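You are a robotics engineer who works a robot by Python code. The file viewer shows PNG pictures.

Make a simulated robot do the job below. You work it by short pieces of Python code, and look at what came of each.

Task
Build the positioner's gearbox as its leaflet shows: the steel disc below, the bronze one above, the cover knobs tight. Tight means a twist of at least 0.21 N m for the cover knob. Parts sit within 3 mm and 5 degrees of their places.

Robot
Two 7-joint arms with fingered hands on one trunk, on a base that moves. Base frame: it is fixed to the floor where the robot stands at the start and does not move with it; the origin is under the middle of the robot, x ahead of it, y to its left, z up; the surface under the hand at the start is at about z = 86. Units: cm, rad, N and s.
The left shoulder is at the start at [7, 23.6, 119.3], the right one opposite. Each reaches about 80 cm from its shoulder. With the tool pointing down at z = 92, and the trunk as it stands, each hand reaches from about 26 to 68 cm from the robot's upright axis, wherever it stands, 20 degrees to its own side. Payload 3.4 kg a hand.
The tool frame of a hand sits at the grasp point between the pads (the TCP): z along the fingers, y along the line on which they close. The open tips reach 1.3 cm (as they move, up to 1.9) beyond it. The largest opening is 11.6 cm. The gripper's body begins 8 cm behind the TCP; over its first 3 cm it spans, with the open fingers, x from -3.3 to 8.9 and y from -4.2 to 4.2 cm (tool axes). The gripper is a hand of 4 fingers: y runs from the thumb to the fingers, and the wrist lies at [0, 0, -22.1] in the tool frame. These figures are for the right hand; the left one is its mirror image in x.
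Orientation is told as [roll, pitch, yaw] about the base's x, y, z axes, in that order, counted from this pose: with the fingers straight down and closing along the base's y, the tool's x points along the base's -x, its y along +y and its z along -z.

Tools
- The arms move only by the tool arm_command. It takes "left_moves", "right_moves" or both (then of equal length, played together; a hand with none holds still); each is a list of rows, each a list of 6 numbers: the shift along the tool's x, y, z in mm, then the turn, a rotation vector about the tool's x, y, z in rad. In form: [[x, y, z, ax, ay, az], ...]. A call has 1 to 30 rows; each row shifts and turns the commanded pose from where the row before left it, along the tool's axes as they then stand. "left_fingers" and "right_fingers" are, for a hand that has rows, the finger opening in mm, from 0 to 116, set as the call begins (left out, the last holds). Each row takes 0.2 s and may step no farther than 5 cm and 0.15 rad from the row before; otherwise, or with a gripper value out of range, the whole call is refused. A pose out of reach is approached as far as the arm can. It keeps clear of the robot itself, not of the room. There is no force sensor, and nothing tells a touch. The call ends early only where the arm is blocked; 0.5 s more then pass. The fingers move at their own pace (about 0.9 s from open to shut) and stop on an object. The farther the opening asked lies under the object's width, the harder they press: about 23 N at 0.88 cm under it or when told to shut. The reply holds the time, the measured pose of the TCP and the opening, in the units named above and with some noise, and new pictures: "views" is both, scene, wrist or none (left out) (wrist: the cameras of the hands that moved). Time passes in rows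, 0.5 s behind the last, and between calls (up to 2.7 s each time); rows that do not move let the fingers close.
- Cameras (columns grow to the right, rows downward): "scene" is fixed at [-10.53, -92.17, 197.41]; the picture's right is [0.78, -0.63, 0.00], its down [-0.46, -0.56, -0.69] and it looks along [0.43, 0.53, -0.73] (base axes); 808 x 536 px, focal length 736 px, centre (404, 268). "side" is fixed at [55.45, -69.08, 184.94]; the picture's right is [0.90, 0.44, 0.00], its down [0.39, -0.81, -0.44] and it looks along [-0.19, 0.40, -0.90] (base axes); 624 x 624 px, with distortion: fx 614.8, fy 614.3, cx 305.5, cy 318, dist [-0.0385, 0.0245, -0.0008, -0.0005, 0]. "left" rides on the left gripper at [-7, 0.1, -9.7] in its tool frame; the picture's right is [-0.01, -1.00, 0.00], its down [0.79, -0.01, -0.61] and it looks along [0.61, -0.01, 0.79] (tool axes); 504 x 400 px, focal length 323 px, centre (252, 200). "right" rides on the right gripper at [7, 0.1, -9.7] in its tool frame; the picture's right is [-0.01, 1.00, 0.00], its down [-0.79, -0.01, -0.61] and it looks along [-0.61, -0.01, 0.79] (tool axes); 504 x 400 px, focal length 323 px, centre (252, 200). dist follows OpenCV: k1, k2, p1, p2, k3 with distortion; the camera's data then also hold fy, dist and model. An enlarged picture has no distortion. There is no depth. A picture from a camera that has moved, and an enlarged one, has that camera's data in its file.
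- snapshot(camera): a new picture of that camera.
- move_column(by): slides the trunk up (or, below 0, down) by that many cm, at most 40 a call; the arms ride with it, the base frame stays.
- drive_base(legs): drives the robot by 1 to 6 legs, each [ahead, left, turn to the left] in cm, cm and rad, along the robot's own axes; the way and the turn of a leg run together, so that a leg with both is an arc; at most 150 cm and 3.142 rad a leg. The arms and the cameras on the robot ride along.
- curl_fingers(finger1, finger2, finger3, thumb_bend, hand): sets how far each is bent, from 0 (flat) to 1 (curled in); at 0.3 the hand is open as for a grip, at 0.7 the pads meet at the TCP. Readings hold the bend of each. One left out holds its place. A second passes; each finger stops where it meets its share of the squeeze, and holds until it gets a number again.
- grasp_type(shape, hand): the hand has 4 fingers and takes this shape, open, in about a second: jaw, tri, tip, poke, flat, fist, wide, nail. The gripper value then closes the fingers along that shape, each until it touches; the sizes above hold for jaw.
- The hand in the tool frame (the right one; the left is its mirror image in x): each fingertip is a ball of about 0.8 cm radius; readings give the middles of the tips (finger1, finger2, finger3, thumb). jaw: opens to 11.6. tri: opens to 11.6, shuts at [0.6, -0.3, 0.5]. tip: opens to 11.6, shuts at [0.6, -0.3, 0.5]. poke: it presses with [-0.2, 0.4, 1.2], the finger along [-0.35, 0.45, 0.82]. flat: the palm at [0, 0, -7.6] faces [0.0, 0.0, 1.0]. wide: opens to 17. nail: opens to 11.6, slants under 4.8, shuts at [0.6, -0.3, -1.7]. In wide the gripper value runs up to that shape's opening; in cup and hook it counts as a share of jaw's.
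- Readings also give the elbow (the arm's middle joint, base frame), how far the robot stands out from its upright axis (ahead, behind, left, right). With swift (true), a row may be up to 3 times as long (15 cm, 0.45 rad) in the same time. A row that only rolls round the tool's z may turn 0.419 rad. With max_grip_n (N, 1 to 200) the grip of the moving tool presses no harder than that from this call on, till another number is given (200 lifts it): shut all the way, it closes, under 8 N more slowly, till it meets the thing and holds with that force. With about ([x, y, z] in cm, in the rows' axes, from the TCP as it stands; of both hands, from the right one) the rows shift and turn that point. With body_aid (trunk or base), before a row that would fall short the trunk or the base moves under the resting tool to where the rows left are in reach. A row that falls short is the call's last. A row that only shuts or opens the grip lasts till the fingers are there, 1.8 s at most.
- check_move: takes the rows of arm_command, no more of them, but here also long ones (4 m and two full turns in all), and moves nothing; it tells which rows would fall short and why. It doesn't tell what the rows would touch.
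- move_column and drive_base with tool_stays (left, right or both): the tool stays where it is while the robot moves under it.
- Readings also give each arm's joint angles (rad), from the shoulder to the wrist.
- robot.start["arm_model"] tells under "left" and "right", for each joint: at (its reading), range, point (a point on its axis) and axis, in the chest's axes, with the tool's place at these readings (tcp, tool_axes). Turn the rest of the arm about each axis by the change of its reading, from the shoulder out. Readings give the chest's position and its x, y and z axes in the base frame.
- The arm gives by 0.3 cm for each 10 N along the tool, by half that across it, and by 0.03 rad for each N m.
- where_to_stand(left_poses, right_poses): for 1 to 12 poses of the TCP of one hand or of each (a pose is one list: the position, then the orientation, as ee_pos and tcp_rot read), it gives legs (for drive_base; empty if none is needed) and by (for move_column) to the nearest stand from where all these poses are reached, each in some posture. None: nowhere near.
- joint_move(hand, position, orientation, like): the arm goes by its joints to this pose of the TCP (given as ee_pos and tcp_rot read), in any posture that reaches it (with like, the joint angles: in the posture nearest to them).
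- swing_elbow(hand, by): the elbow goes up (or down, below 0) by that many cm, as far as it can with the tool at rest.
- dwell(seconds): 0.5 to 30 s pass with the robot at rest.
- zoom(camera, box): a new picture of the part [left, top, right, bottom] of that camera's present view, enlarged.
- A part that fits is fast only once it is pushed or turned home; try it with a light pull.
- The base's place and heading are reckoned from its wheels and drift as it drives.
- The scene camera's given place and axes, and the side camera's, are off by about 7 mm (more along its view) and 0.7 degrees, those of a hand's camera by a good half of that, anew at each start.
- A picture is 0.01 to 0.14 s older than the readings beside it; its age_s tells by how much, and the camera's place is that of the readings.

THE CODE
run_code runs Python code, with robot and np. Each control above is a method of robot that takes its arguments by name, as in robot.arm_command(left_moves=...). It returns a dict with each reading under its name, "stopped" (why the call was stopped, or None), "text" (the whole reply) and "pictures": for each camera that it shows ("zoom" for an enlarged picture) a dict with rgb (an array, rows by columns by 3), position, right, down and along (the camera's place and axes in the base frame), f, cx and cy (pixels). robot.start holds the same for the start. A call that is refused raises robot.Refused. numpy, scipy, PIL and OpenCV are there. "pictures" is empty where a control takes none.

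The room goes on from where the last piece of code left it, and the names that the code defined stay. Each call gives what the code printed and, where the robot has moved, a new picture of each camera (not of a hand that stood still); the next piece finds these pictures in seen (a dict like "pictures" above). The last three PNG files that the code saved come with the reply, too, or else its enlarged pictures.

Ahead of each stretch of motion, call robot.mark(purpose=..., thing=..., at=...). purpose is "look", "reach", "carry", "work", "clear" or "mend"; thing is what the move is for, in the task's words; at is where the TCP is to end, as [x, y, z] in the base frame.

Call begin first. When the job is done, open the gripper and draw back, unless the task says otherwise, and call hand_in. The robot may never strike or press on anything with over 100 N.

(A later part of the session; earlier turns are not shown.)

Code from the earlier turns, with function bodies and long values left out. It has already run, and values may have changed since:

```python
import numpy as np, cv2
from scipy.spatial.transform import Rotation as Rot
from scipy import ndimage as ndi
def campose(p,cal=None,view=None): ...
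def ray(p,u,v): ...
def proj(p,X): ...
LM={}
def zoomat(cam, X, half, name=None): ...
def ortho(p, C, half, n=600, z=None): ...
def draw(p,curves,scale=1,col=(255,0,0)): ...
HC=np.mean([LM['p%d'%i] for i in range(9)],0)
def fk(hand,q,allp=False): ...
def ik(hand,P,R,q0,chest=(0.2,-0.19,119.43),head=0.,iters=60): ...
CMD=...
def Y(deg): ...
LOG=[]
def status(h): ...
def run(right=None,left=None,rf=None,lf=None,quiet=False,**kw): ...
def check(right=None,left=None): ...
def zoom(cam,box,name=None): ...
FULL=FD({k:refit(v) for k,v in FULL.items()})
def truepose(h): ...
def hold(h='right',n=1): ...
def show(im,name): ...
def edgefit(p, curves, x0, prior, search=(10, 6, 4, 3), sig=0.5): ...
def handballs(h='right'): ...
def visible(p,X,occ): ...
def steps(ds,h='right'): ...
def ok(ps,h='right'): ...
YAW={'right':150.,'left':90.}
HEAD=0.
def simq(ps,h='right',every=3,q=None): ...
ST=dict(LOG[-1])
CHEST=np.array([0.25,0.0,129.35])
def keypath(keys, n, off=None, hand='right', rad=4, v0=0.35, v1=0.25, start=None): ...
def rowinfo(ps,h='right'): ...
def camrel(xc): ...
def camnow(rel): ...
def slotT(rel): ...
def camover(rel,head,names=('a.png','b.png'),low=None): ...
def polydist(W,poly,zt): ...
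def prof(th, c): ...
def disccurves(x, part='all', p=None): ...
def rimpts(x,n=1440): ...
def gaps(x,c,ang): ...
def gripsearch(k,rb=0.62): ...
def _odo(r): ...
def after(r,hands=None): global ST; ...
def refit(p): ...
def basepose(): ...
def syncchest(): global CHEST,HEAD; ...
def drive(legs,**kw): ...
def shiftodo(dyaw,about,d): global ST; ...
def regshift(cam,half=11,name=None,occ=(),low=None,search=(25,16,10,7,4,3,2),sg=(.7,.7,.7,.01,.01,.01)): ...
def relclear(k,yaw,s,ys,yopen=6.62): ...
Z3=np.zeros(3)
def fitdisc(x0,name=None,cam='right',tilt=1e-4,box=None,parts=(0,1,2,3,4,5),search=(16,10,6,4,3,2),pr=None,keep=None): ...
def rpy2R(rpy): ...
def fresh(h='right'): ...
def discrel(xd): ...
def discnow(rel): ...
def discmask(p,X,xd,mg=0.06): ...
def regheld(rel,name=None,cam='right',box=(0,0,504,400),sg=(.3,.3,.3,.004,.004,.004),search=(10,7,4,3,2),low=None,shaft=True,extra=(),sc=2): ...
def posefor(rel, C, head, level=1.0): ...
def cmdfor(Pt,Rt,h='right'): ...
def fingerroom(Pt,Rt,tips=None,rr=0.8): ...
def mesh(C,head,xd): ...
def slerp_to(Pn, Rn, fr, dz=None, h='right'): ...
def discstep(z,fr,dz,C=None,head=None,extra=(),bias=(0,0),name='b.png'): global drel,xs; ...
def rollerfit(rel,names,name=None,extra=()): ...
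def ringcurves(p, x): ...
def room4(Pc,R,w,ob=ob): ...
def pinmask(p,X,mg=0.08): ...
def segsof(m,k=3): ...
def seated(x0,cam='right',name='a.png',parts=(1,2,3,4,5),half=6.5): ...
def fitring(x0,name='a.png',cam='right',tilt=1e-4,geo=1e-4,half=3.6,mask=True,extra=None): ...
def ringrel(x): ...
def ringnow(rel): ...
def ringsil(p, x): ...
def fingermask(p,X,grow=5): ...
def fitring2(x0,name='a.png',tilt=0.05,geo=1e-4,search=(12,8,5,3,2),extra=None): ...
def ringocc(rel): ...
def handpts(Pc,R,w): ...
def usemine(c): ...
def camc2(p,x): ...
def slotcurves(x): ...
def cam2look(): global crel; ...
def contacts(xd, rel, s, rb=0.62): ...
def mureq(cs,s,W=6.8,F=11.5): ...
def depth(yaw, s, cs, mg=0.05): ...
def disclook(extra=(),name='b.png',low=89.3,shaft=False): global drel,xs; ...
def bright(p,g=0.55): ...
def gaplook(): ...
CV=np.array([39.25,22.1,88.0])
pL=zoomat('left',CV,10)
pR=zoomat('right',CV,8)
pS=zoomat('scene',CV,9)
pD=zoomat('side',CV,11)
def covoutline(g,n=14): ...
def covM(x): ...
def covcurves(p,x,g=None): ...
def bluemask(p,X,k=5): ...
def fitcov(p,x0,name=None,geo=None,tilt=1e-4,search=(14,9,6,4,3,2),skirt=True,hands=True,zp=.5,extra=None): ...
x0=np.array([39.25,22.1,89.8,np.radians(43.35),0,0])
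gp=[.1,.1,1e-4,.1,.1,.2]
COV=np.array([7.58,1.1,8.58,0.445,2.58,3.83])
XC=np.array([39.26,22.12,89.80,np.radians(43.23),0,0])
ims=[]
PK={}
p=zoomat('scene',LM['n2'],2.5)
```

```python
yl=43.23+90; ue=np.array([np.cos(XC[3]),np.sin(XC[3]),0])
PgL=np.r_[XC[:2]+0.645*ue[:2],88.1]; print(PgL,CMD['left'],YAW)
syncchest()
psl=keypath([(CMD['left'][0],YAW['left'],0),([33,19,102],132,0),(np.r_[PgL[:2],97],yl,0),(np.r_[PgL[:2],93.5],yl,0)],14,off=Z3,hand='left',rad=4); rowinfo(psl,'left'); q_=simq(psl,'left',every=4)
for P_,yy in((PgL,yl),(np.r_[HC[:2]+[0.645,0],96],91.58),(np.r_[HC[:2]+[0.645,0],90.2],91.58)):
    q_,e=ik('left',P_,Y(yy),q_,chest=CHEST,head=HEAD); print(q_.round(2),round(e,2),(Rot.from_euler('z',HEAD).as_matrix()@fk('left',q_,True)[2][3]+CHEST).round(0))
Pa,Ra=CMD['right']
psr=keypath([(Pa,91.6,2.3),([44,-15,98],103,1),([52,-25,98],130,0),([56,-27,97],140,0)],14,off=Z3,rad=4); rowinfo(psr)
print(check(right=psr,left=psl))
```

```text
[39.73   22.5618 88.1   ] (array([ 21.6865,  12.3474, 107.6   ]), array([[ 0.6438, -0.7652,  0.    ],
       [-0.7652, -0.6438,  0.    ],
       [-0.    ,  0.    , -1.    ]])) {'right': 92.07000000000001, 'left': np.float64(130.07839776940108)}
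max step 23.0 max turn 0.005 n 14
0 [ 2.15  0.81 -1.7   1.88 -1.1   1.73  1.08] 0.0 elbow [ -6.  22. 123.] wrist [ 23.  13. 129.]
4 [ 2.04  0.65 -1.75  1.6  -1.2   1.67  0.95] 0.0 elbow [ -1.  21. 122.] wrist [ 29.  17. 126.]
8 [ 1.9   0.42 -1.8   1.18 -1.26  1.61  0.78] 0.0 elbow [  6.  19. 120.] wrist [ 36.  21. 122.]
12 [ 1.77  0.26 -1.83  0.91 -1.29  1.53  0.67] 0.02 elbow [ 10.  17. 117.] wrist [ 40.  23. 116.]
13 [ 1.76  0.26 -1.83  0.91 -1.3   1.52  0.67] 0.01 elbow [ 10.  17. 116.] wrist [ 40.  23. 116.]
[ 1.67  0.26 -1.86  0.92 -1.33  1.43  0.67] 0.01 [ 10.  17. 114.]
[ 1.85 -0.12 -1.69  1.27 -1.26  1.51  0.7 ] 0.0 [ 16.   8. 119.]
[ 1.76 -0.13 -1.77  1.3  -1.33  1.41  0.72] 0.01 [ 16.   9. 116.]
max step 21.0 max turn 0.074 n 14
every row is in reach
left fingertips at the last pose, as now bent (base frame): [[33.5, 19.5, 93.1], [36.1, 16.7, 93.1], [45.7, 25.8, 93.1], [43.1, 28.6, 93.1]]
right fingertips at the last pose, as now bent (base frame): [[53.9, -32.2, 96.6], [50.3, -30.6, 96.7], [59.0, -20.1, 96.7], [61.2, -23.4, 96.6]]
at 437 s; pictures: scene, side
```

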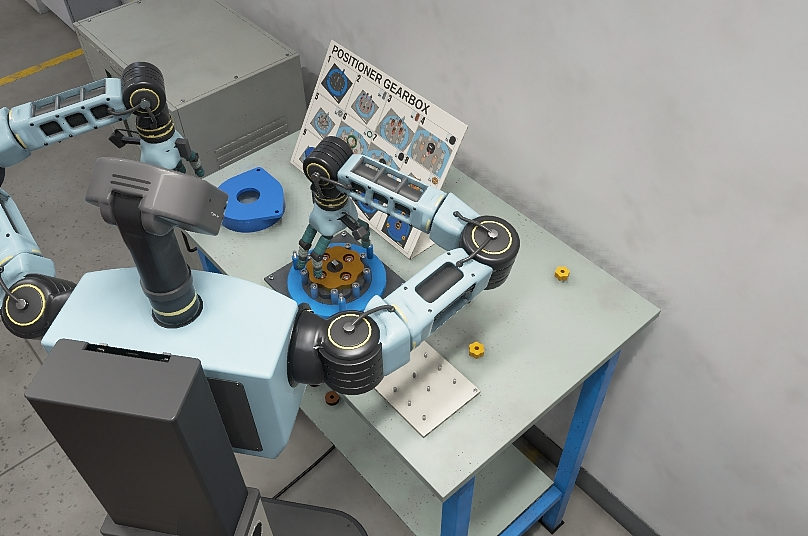

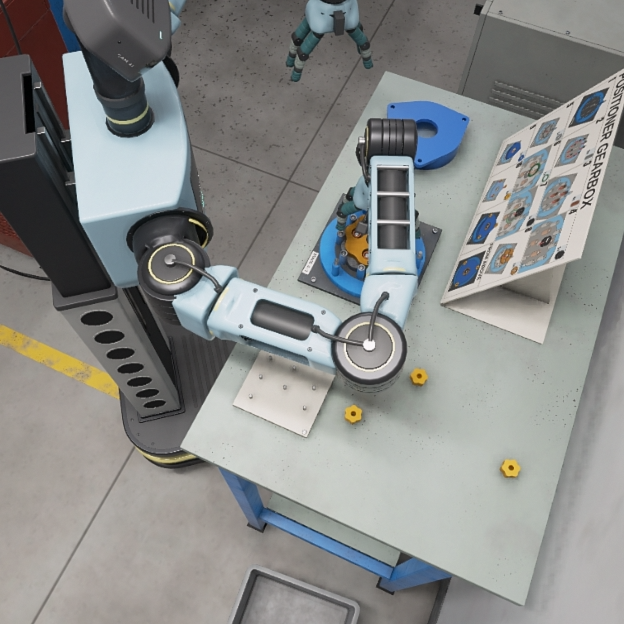

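```python
robot.mark(purpose='reach',thing='cover',at=[float(v) for v in PgL])
run(right=psr,left=psl); YAW['right']=140; YAW['left']=yl
r=robot.grasp_type(shape='wide',hand='left'); after(r); status('left'); fresh('left'); fresh('right')
pL=zoom('left',[0,0,504,400]); xc_=fitcov(pL,XC,'a.png',tilt=0.01,skirt=False)
Pq,Rq=truepose('left'); print('in tool',(Rq.T@(xc_[:3]-Pq)).round(3),'rel yaw',np.degrees(np.arctan2(Rq[1,1],Rq[0,1])-np.pi-xc_[3])%360)
p=zoomat('scene',np.r_[PgL[:2],95],13,'b.png'); p=zoomat('side',np.r_[PgL[:2],95],14,'c.png')
```

```text
right t 440.7 pos [ 55.916 -26.764  96.91 ] rpy [-0.003, 0.0, 2.4435] err [-0.08  0.24 -0.09] [ 0.002 -0.002  0.   ] w 9.9 stop None
   tips [[1.9, 5.65, 0.57], [-1.86, 6.76, 0.43], [-1.84, -6.82, 0.4], [1.88, -5.77, 0.49]] q [1.496, 1.384, -1.255, 2.002, -1.485, 1.791, 0.454] chest [2.56, -26.15, 112.03]
left t 440.7 pos [39.628 22.483 93.6  ] rpy [0.004, -0.001, 2.3255] err [-0.1  -0.08  0.1 ] [-0.002  0.004  0.   ] w 11.6 stop None
   tips [[-1.89, 6.61, 0.47], [1.81, 6.52, 0.55], [1.91, -6.64, 0.52], [-1.85, -6.55, 0.53]] q [1.756, 0.297, -1.799, 0.951, -1.325, 1.532, 0.684] chest [2.56, -26.15, 112.03]
left t 441.6 pos [39.608 22.524 93.63 ] rpy [0.004, -0.001, 2.3255] err [-0.12 -0.04  0.13] [-0.002  0.004  0.   ] w 16.63 stop None
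   tips [[-1.94, 9.06, -1.12], [1.84, 9.15, -1.04], [1.91, -9.16, -1.09], [-1.85, -9.43, -1.31]] q [1.756, 0.297, -1.798, 0.951, -1.325, 1.534, 0.684] chest [2.57, -26.15, 112.03]
left cover [39.377 22.082 89.769] head 43.23 tilt [0.0006 0.0028] [] 0.08 0.98
in tool [0.166 0.455 3.863] rel yaw 359.99754666187687
at 442 s; pictures: scene, right, left, side, a.png, b.png, c.png
```

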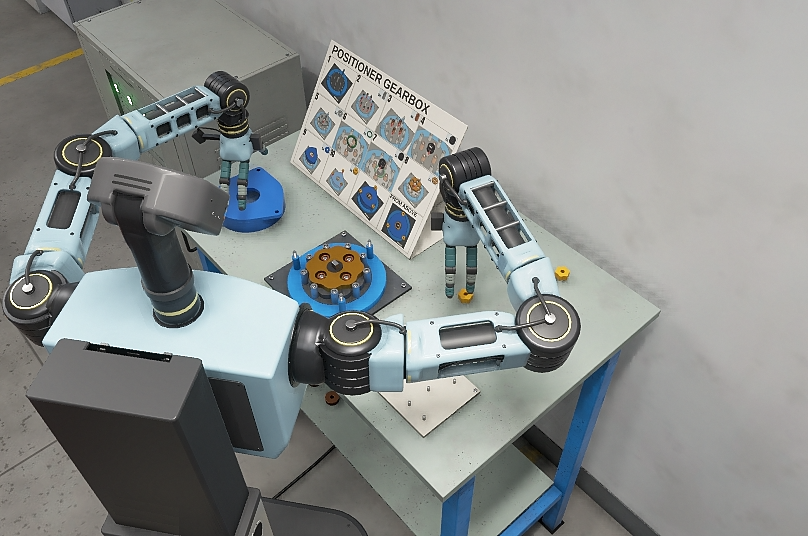

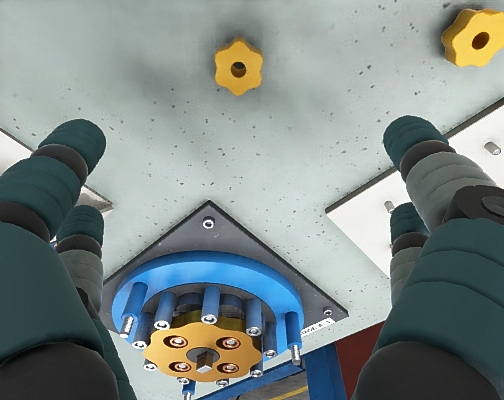

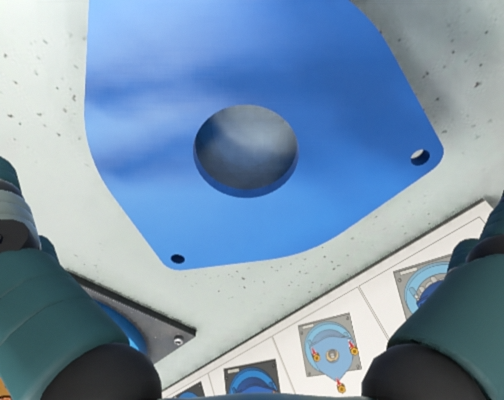

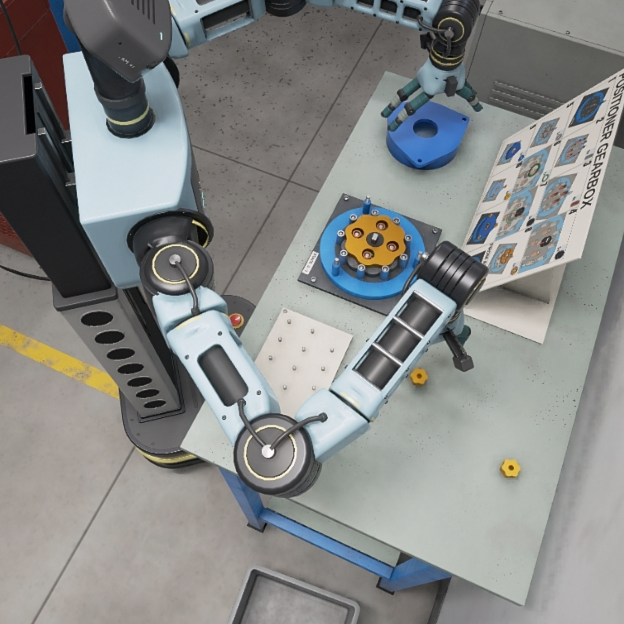

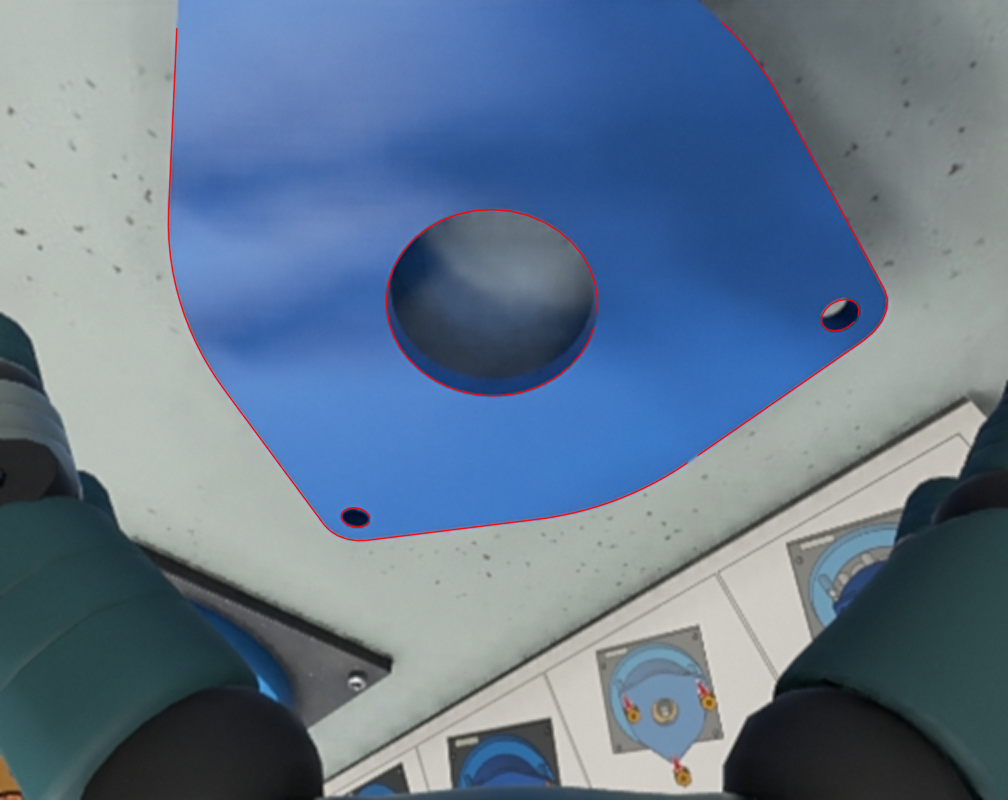

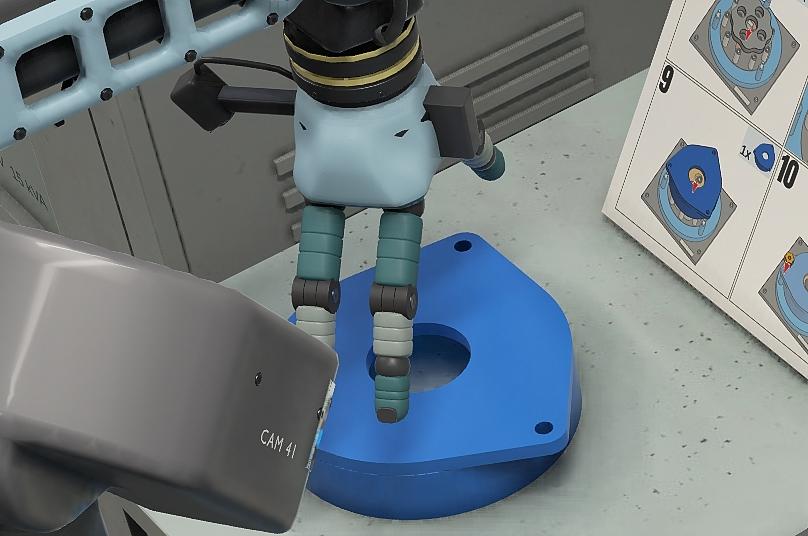

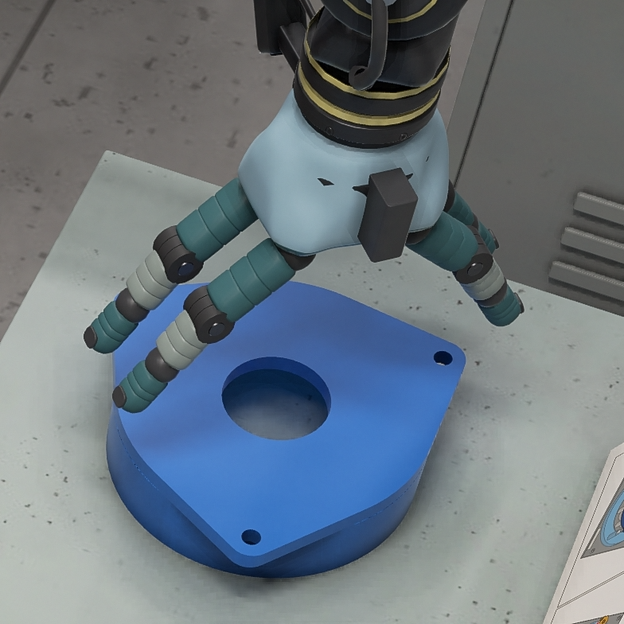

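```python
def onplane(p,u,v,P,R,x_):
    o,d=ray(p,u,v); O=R.T@(o-P); D=R.T@d; t=(x_-O[0])/D[0]; return (O+D*t).round(2)
for nm,(u,v) in dict(base=(292,255),knuckle=(206,314),dip=(159,361),ball=(132,396)).items(): print(nm,onplane(p,u,v,Pq,Rq,1.9))
for nm,(u,v) in dict(knuckle=(476,262),dip=(494,293),ball=(504,310)).items(): print(nm,onplane(p,u,v,Pq,Rq,1.9))
print(proj(p,np.array([Pq+Rq@np.array(c) for c in ST['left_fingertips']])))
p2=zoom('side',[380,80,440,140],'a.png')
for L in LOG:
    for h in('left','right'):
        if L.get(h+'_shape')=='wide' and L['clock'] in (330.8,334.0,335.5,337.5,441.6): print(h,L['clock'],L[h+'_grip_width'],L[h+'_bend'],L[h+'_fingertips'][0])
```

```text
base [ 1.9   2.8  -7.37]
knuckle [ 1.9   6.37 -4.99]
dip [ 1.9   8.22 -2.73]
ball [ 1.9   9.22 -0.87]
knuckle [ 1.9  -6.7  -4.32]
dip [ 1.9  -8.23 -2.05]
ball [ 1.9  -9.1  -0.76]
[[106.0329 329.6669]
 [133.6012 391.9514]
 [507.1386 304.5277]
 [480.0109 241.7561]]
right 330.8 16.9 [0.0, 0.0, 0.0, 0.0] [1.93, 9.33, -1.41]
right 334.0 12.76 [0.25, 0.25, 0.25, 0.31] [1.9, 6.96, 0.24]
right 335.5 12.18 [0.27, 0.27, 0.27, 0.29] [1.93, 6.91, 0.34]
right 337.5 10.17 [0.32, 0.4, 0.42, 0.32] [1.82, 6.24, 0.53]
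left 441.6 16.63 [0.02, 0.02, 0.02, 0.01] [-1.94, 9.06, -1.12]
at 442 s; pictures: a.png
```

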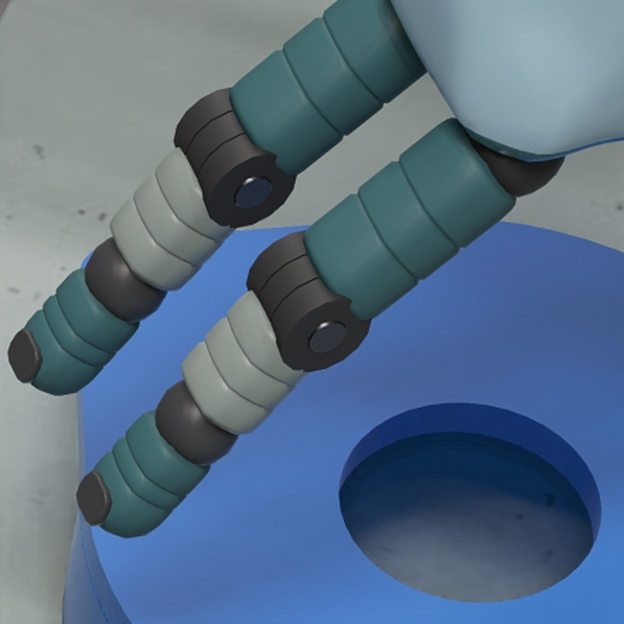

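```python
Pa,Ra=CMD['left']; Pn=Pa+Ra@np.array([0.166,-0.18,5.35])
run(left=slerp_to(Pn,Ra,[.3,.6,.9,1,1,1,1],[.12,.32,.55,.75,.89,.97,1],h='left'),lf=170)
def covlook(x0,name='a.png',tilt=0.02):
    fresh('left'); pL=zoom('left',[0,0,504,400]); x=fitcov(pL,x0,name,tilt=tilt,skirt=False,hands=False,extra=lambda p,c:fingermask2(p,c))
    Pq,Rq=truepose('left'); M=covM(x); rel=(Rq.T@(x[:3]-Pq),Rq.T@M[:,0],Rq.T@M[:,2]); print('in tool',rel[0].round(3),rel[1].round(4),rel[2].round(4)); return x,rel
def fingermask2(p,X,grow=5):
    im=np.asarray(p['rgb']).astype(float); tl=(im.sum(2)<330)&(im[...,2]<im[...,1]*1.2)
    tl[:,150:360]=False; m=ndi.binary_dilation(ndi.binary_opening(tl,iterations=4),iterations=grow); uv=np.round(proj(p,X)).astype(int); uv[:,0]=uv[:,0].clip(0,m.shape[1]-1); uv[:,1]=uv[:,1].clip(0,m.shape[0]-1)
    return ~m[uv[:,1],uv[:,0]]
def covnow(rel):
    P,R=truepose('left'); u=R@rel[1]; n=R@rel[2]; return np.r_[P+R@rel[0],np.arctan2(u[1],u[0]),-n[1],n[0]]
xc_,vrel=covlook(xc_,tilt=0.005); p=zoomat('side',np.r_[PgL[:2],90],11,'c.png')
```

```text
left t 443.4 pos [39.888 22.533 88.21 ] rpy [0.004, -0.001, 2.3255] err [-0.09 -0.03  0.06] [-0.002  0.004  0.   ] w 16.88 stop None
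   tips [[-1.92, 9.37, -1.29], [1.85, 9.33, -1.27], [1.94, -9.32, -1.37], [-1.85, -9.43, -1.31]] q [1.665, 0.283, -1.824, 0.934, -1.361, 1.443, 0.681] chest [2.56, -26.15, 112.04]
left cover [39.372 22.042 89.721] head 43.24 tilt [0.0012 0.0008] [] 0.16 0.91
in tool [ 0.003  0.719 -1.508] [ 0.0001 -1.     -0.0043] [ 0.0011  0.0043 -1.    ]
at 443 s; pictures: scene, left, side, a.png, c.png
```

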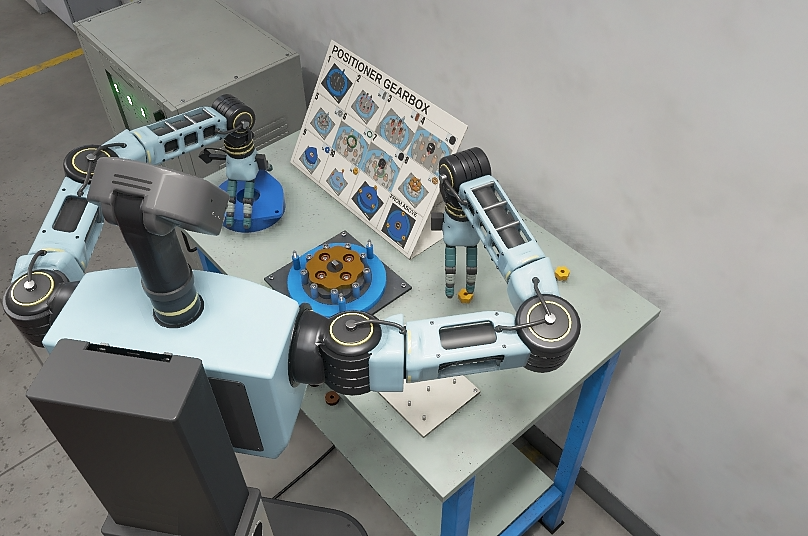

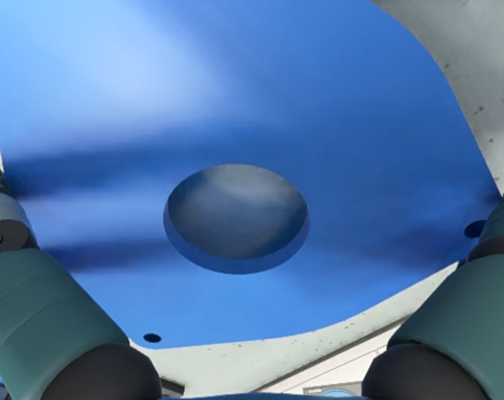

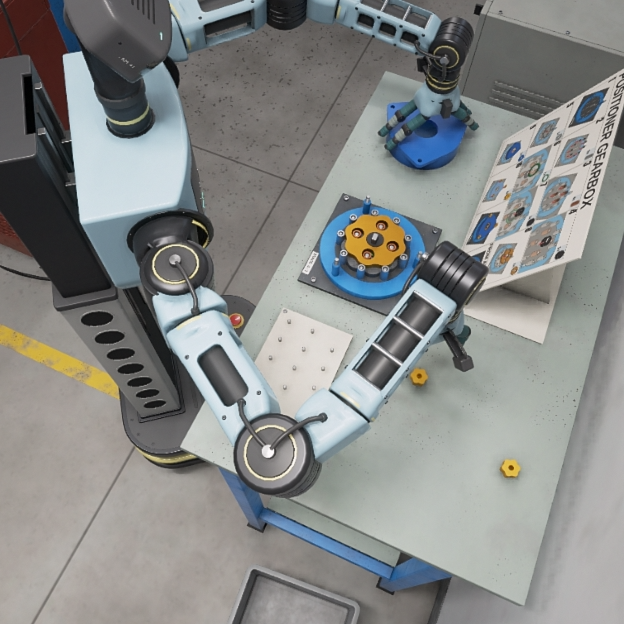

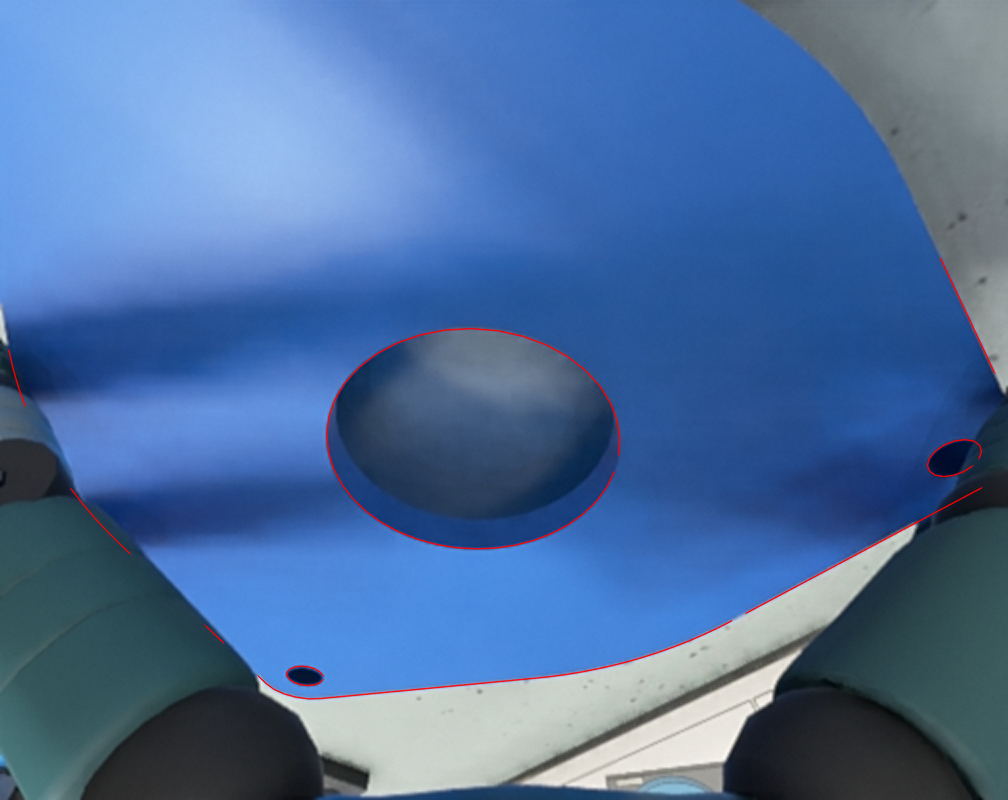

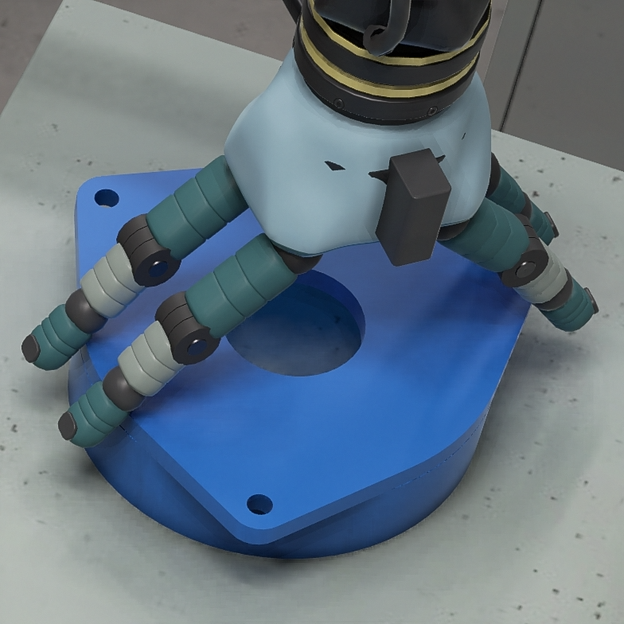

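```python
Pa,Ra=CMD['left']; Pn=Pa+Ra@np.array([0,0.08,0.42])
run(left=slerp_to(Pn,Ra,[1,1],[.6,1],h='left'))
run(left=hold('left',5),lf=0,max_grip_n=200)
xc_,vrel=covlook(xc_,tilt=0.005); p=zoomat('side',np.r_[PgL[:2],90],11,'c.png'); print(ST['left_bend'])
```

```text
left t 444.4 pos [39.828 22.503 87.97 ] rpy [0.004, -0.001, 2.3265] err [-0.09 -0.01  0.24] [-0.002  0.004  0.001] w 16.94 stop None
   tips [[-1.87, 9.55, -1.45], [1.97, 9.4, -1.33], [1.92, -9.41, -1.29], [-1.9, -9.39, -1.39]] q [1.66, 0.284, -1.826, 0.935, -1.363, 1.436, 0.681] chest [2.54, -26.2, 112.04]
left t 445.7 pos [39.959 22.642 88.06 ] rpy [0.0, 0.001, 2.3245] err [0.04 0.13 0.33] [-0.001 -0.001 -0.001] w 16.87 stop None
   tips [[-1.89, 9.39, -1.34], [1.9, 9.25, -1.18], [1.94, -9.2, -1.2], [-1.94, -9.28, -1.3]] q [1.66, 0.286, -1.826, 0.937, -1.365, 1.436, 0.681] chest [2.47, -26.29, 112.04]
left cover [39.51  22.142 89.78 ] head 43.28 tilt [0.0002 0.0001] [] 0.14 0.9
in tool [ 0.058  0.671 -1.72 ] [-0.0014 -1.     -0.0005] [ 0.0011  0.0005 -1.    ]
[0.0, 0.0, 0.01, 0.0]
at 446 s; pictures: scene, side, a.png, c.png
```

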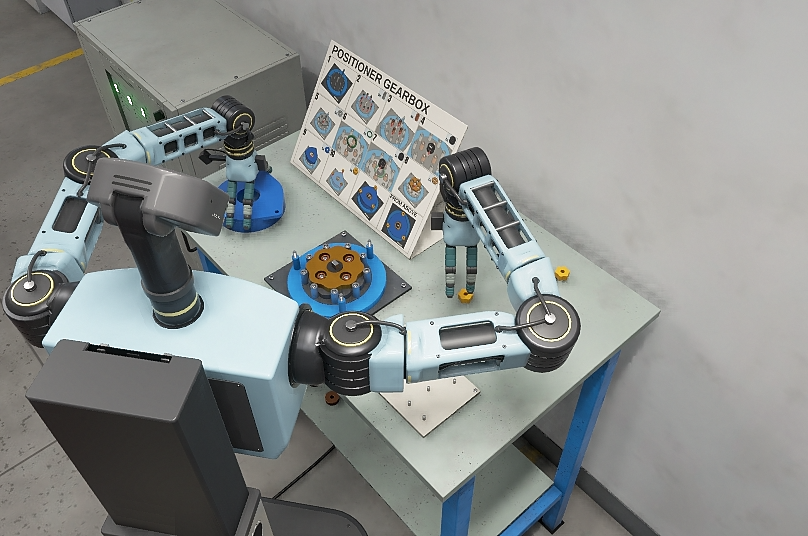

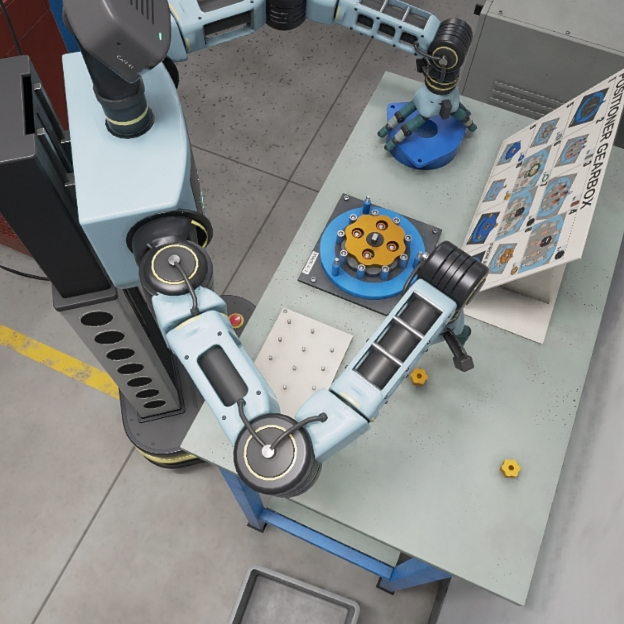

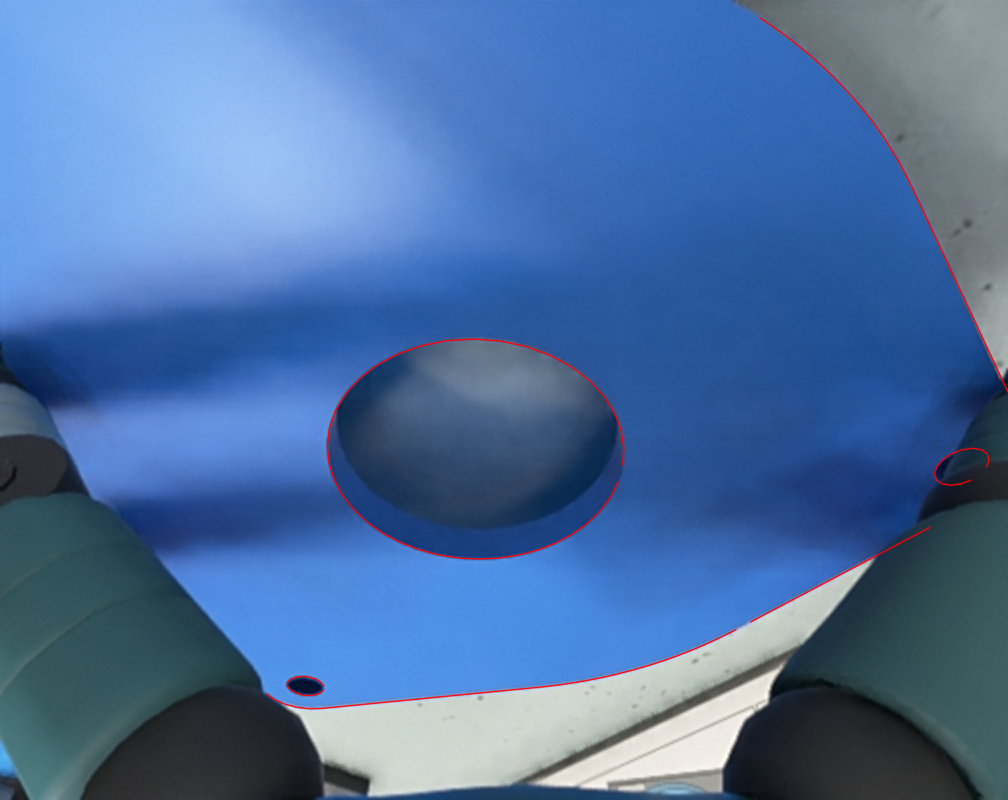

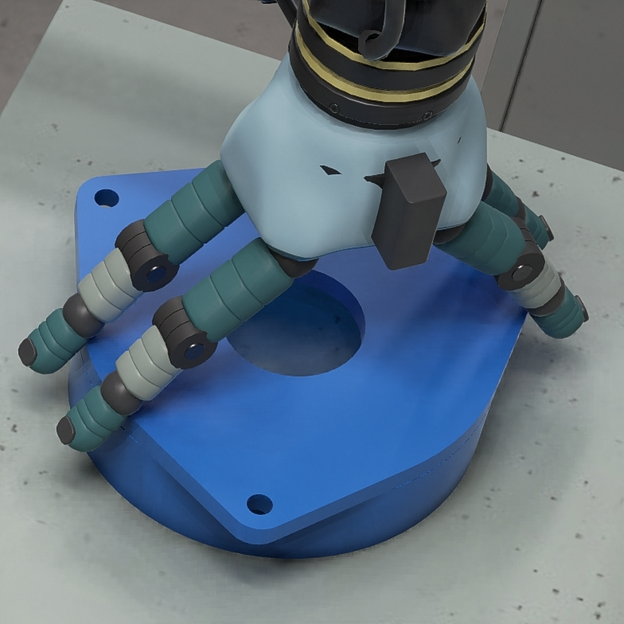

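```python
robot.mark(purpose='carry',thing='cover',at=[float(HC[0]+0.66),float(HC[1]),90.2])
run(left=steps([[0,0,z] for z in(0.15,0.3,0.5,0.75,1.0,1.2)],'left'))
xc_,vrel=covlook(covnow(vrel),tilt=0.02); p=zoomat('side',np.r_[PgL[:2],90],11,'c.png'); print(ST['left_bend'])
```

```text
left t 447.5 pos [39.848 22.483 89.08 ] rpy [0.004, 0.0, 2.3265] err [-0.07 -0.03  0.15] [-0.003  0.003  0.001] w 16.39 stop None
   tips [[-1.91, 8.93, -0.8], [1.89, 8.79, -0.77], [1.86, -8.53, -0.71], [-1.91, -8.96, -0.9]] q [1.677, 0.288, -1.819, 0.942, -1.358, 1.456, 0.684] chest [2.62, -26.12, 112.02]
left cover [39.21  22.03  89.802] head 40.49 tilt [-0.0212 -0.1913] [] 0.59 0.5
in tool [-0.108  0.778 -0.719] [ 0.0393 -0.9901 -0.1346] [-0.1452  0.1276 -0.9811]
[0.04, 0.06, 0.08, 0.06]
at 448 s; pictures: scene, left, side, a.png, c.png
```

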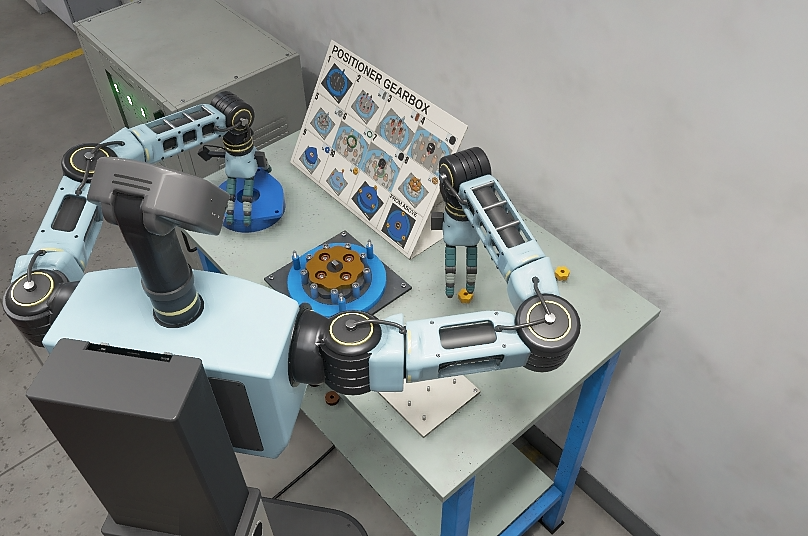

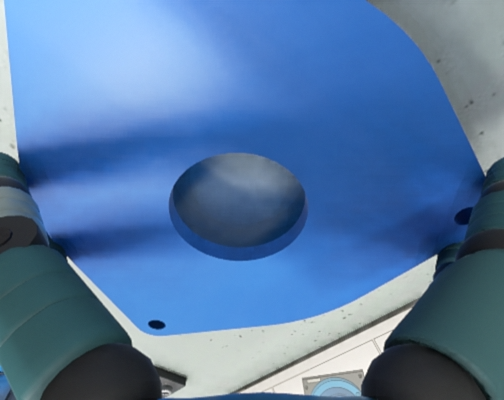

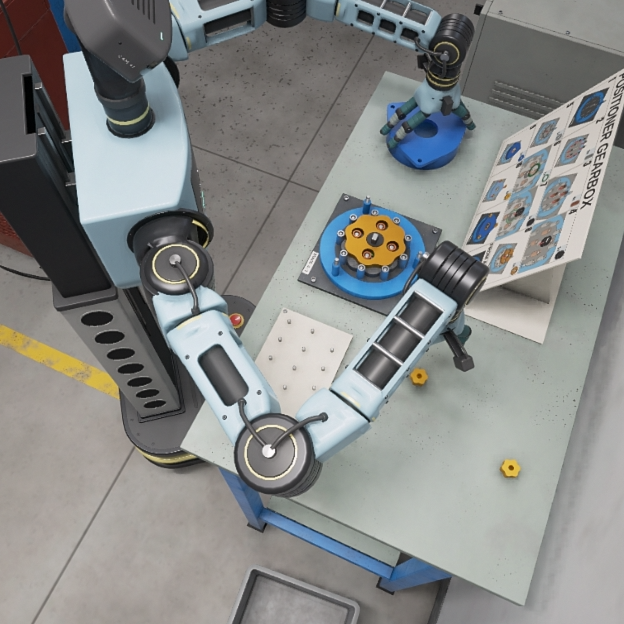

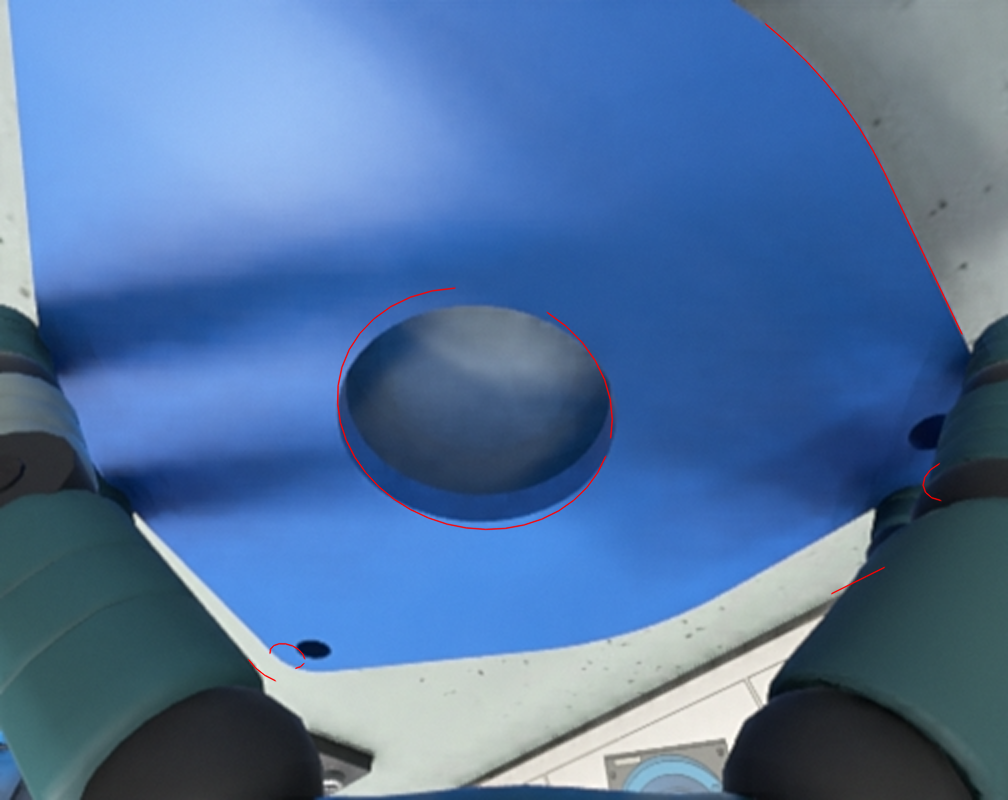

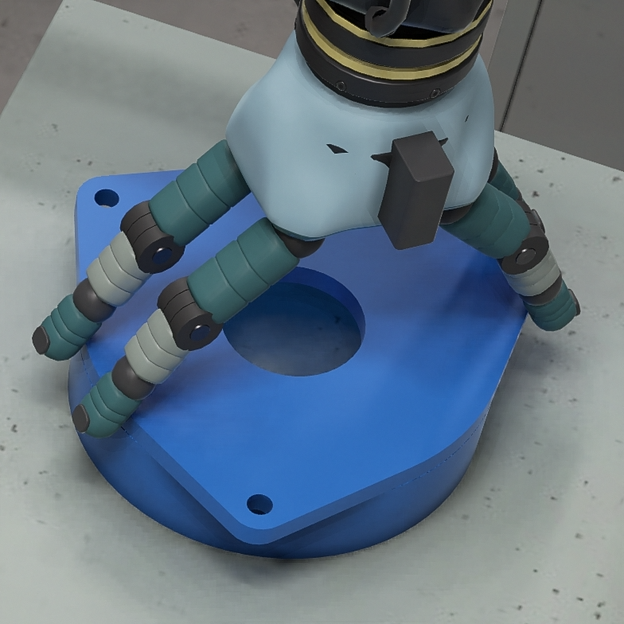

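```python
fresh('left'); pD=zoomat('side',np.r_[XC[:2],89],11); xD=fitcov(pD,XC,None,zp=0.01)
def YX(yaw,a): return Y(yaw)@Rot.from_euler('x',a,degrees=True).as_matrix()
BT_=np.array([-1.9,-2.5,0.5]); DEP=1.05; TA=6.0
def covgrip(xc,rise=0.0):
    mid=np.degrees(xc[3])+180; yaw=mid-90-17; R=YX(yaw,TA); a=np.radians(mid-2.4)
    B=xc[:3]+1.98*np.array([np.cos(a),np.sin(a),0])+[0,0,-DEP+rise]; return B-R@BT_,R
Pg,Rg=covgrip(XC); Cc=Rg.T@(XC[:3]-Pg); print(Pg,Cc)
for nm,x_,sg in(('f1',-1.9,1),('f2',1.9,1)):
    ys=np.arange(1,6.6,0.01); W=np.array([Pg+Rg@np.array([x_,y_,0.5]) for y_ in ys]); k=np.abs(np.linalg.norm(W[:,:2]-XC[:2],axis=1)-8.38).argmin()
    print(nm,round(ys[k],2),'below top',round(XC[2]-W[k,2],2),'heading',np.degrees(np.arctan2(*(W[k]-XC[:3])[[1,0]]))%360)
W=Pg+Rg@np.array([1.9,-9.33,-1.3]); print('idle ball above top',W[2]-0.8-XC[2],np.linalg.norm(W[:2]-XC[:2]))
robot.mark(purpose='mend',thing='cover',at=[float(v) for v in Pg])
Ph=Pg+[0,0,3.0]; Pa,Ra=CMD['left']
ps=slerp_to(Ph,Rg,[0,0,.08,.25,.48,.72,.9,1],[.1,.35,.65,.9,1,1,1,1],h='left'); rowinfo(ps,'left'); ok(ps,'left'); print(Ph-Pa)
```

```text
side cover [39.26  22.127 89.804] head 43.25 tilt [ 0. -0.] [] 0.08 0.89
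[36.3244 17.9991 88.9859] [-2.3991 -4.5153 -0.344 ]
f1 3.98 below top 1.73 heading 209.64630861073107
f2 2.81 below top 1.61 heading 237.08188996528287
idle ball above top 0.654068815780974 6.361056765231169
max step 14.0 max turn 0.075 n 8
[-3.5921 -4.5102  3.0559]
at 448 s; pictures: scene, side, 1448_zoom.png
```

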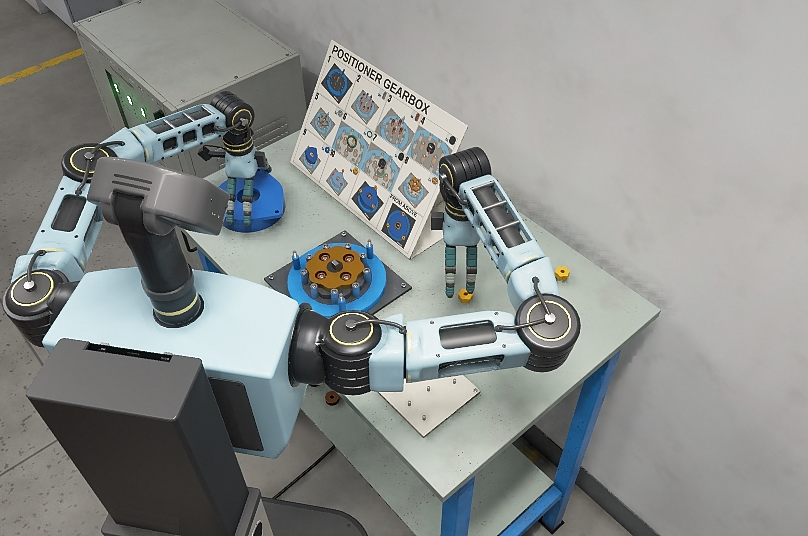

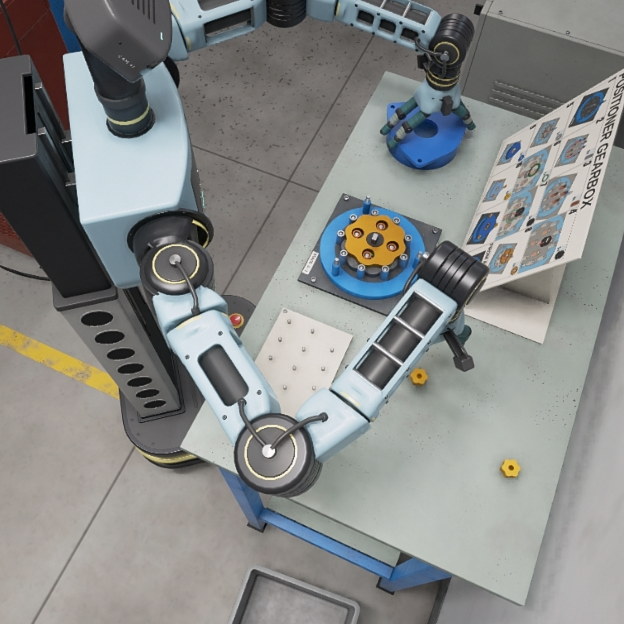

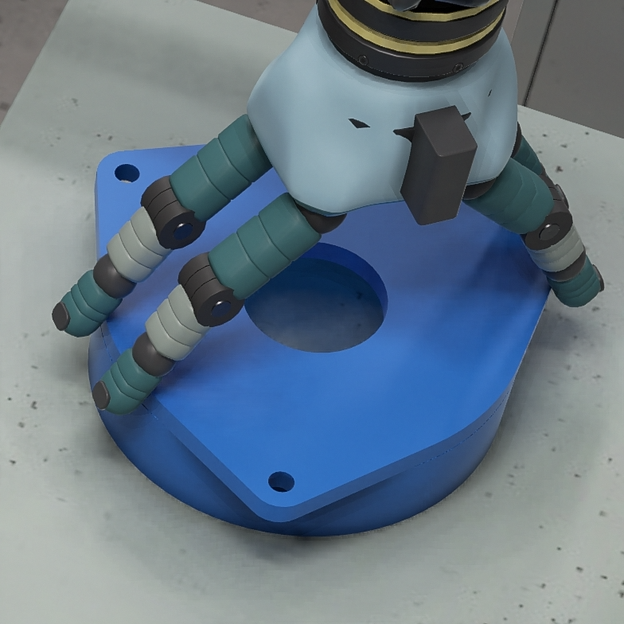

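```python
run(left=ps,lf=170)
r=robot.curl_fingers(finger1=0.415,finger2=0.495,finger3=0.0,thumb_bend=0.52,hand='left'); after(r); status('left')
xc_,vrel=covlook(XC,tilt=0.005); print('want',Cc+Rg.T@np.array([0,0,-3.0])); p=zoomat('side',np.r_[XC[:2],91],11,'c.png')
```

```text
left t 449.8 pos [36.212 17.895 92.02 ] rpy [-0.107, -0.002, 2.0315] err [-0.11 -0.1   0.03] [ 0.003 -0.001  0.003] w 16.89 stop None
   tips [[-1.96, 9.4, -1.31], [1.9, 9.52, -1.36], [1.81, -9.33, -1.27], [-1.81, -9.32, -1.31]] q [1.801, 0.527, -1.829, 1.492, -1.431, 1.365, 0.7] chest [2.63, -26.22, 112.19]
left t 451.1 pos [36.202 17.885 92.02 ] rpy [-0.106, -0.001, 2.0275] err [-0.12 -0.11  0.03] [ 0.001 -0.001 -0.001] w 9.09 stop None
   tips [[-1.89, 6.83, 0.34], [1.92, 6.76, 0.42], [1.81, -9.33, -1.27], [-1.89, -3.79, 0.61]] q [1.801, 0.527, -1.829, 1.492, -1.433, 1.365, 0.696] chest [2.62, -26.22, 112.19]
left cover [39.308 21.996 89.771] head 43.25 tilt [0.0006 0.0009] [] 0.06 0.96
in tool [-2.316 -4.337  2.727] [-0.2937 -0.9505  0.1018] [-0.0006 -0.1064 -0.9943]
want [-2.3991 -4.2017  2.6396]
at 451 s; pictures: scene, left, side, a.png, c.png
```

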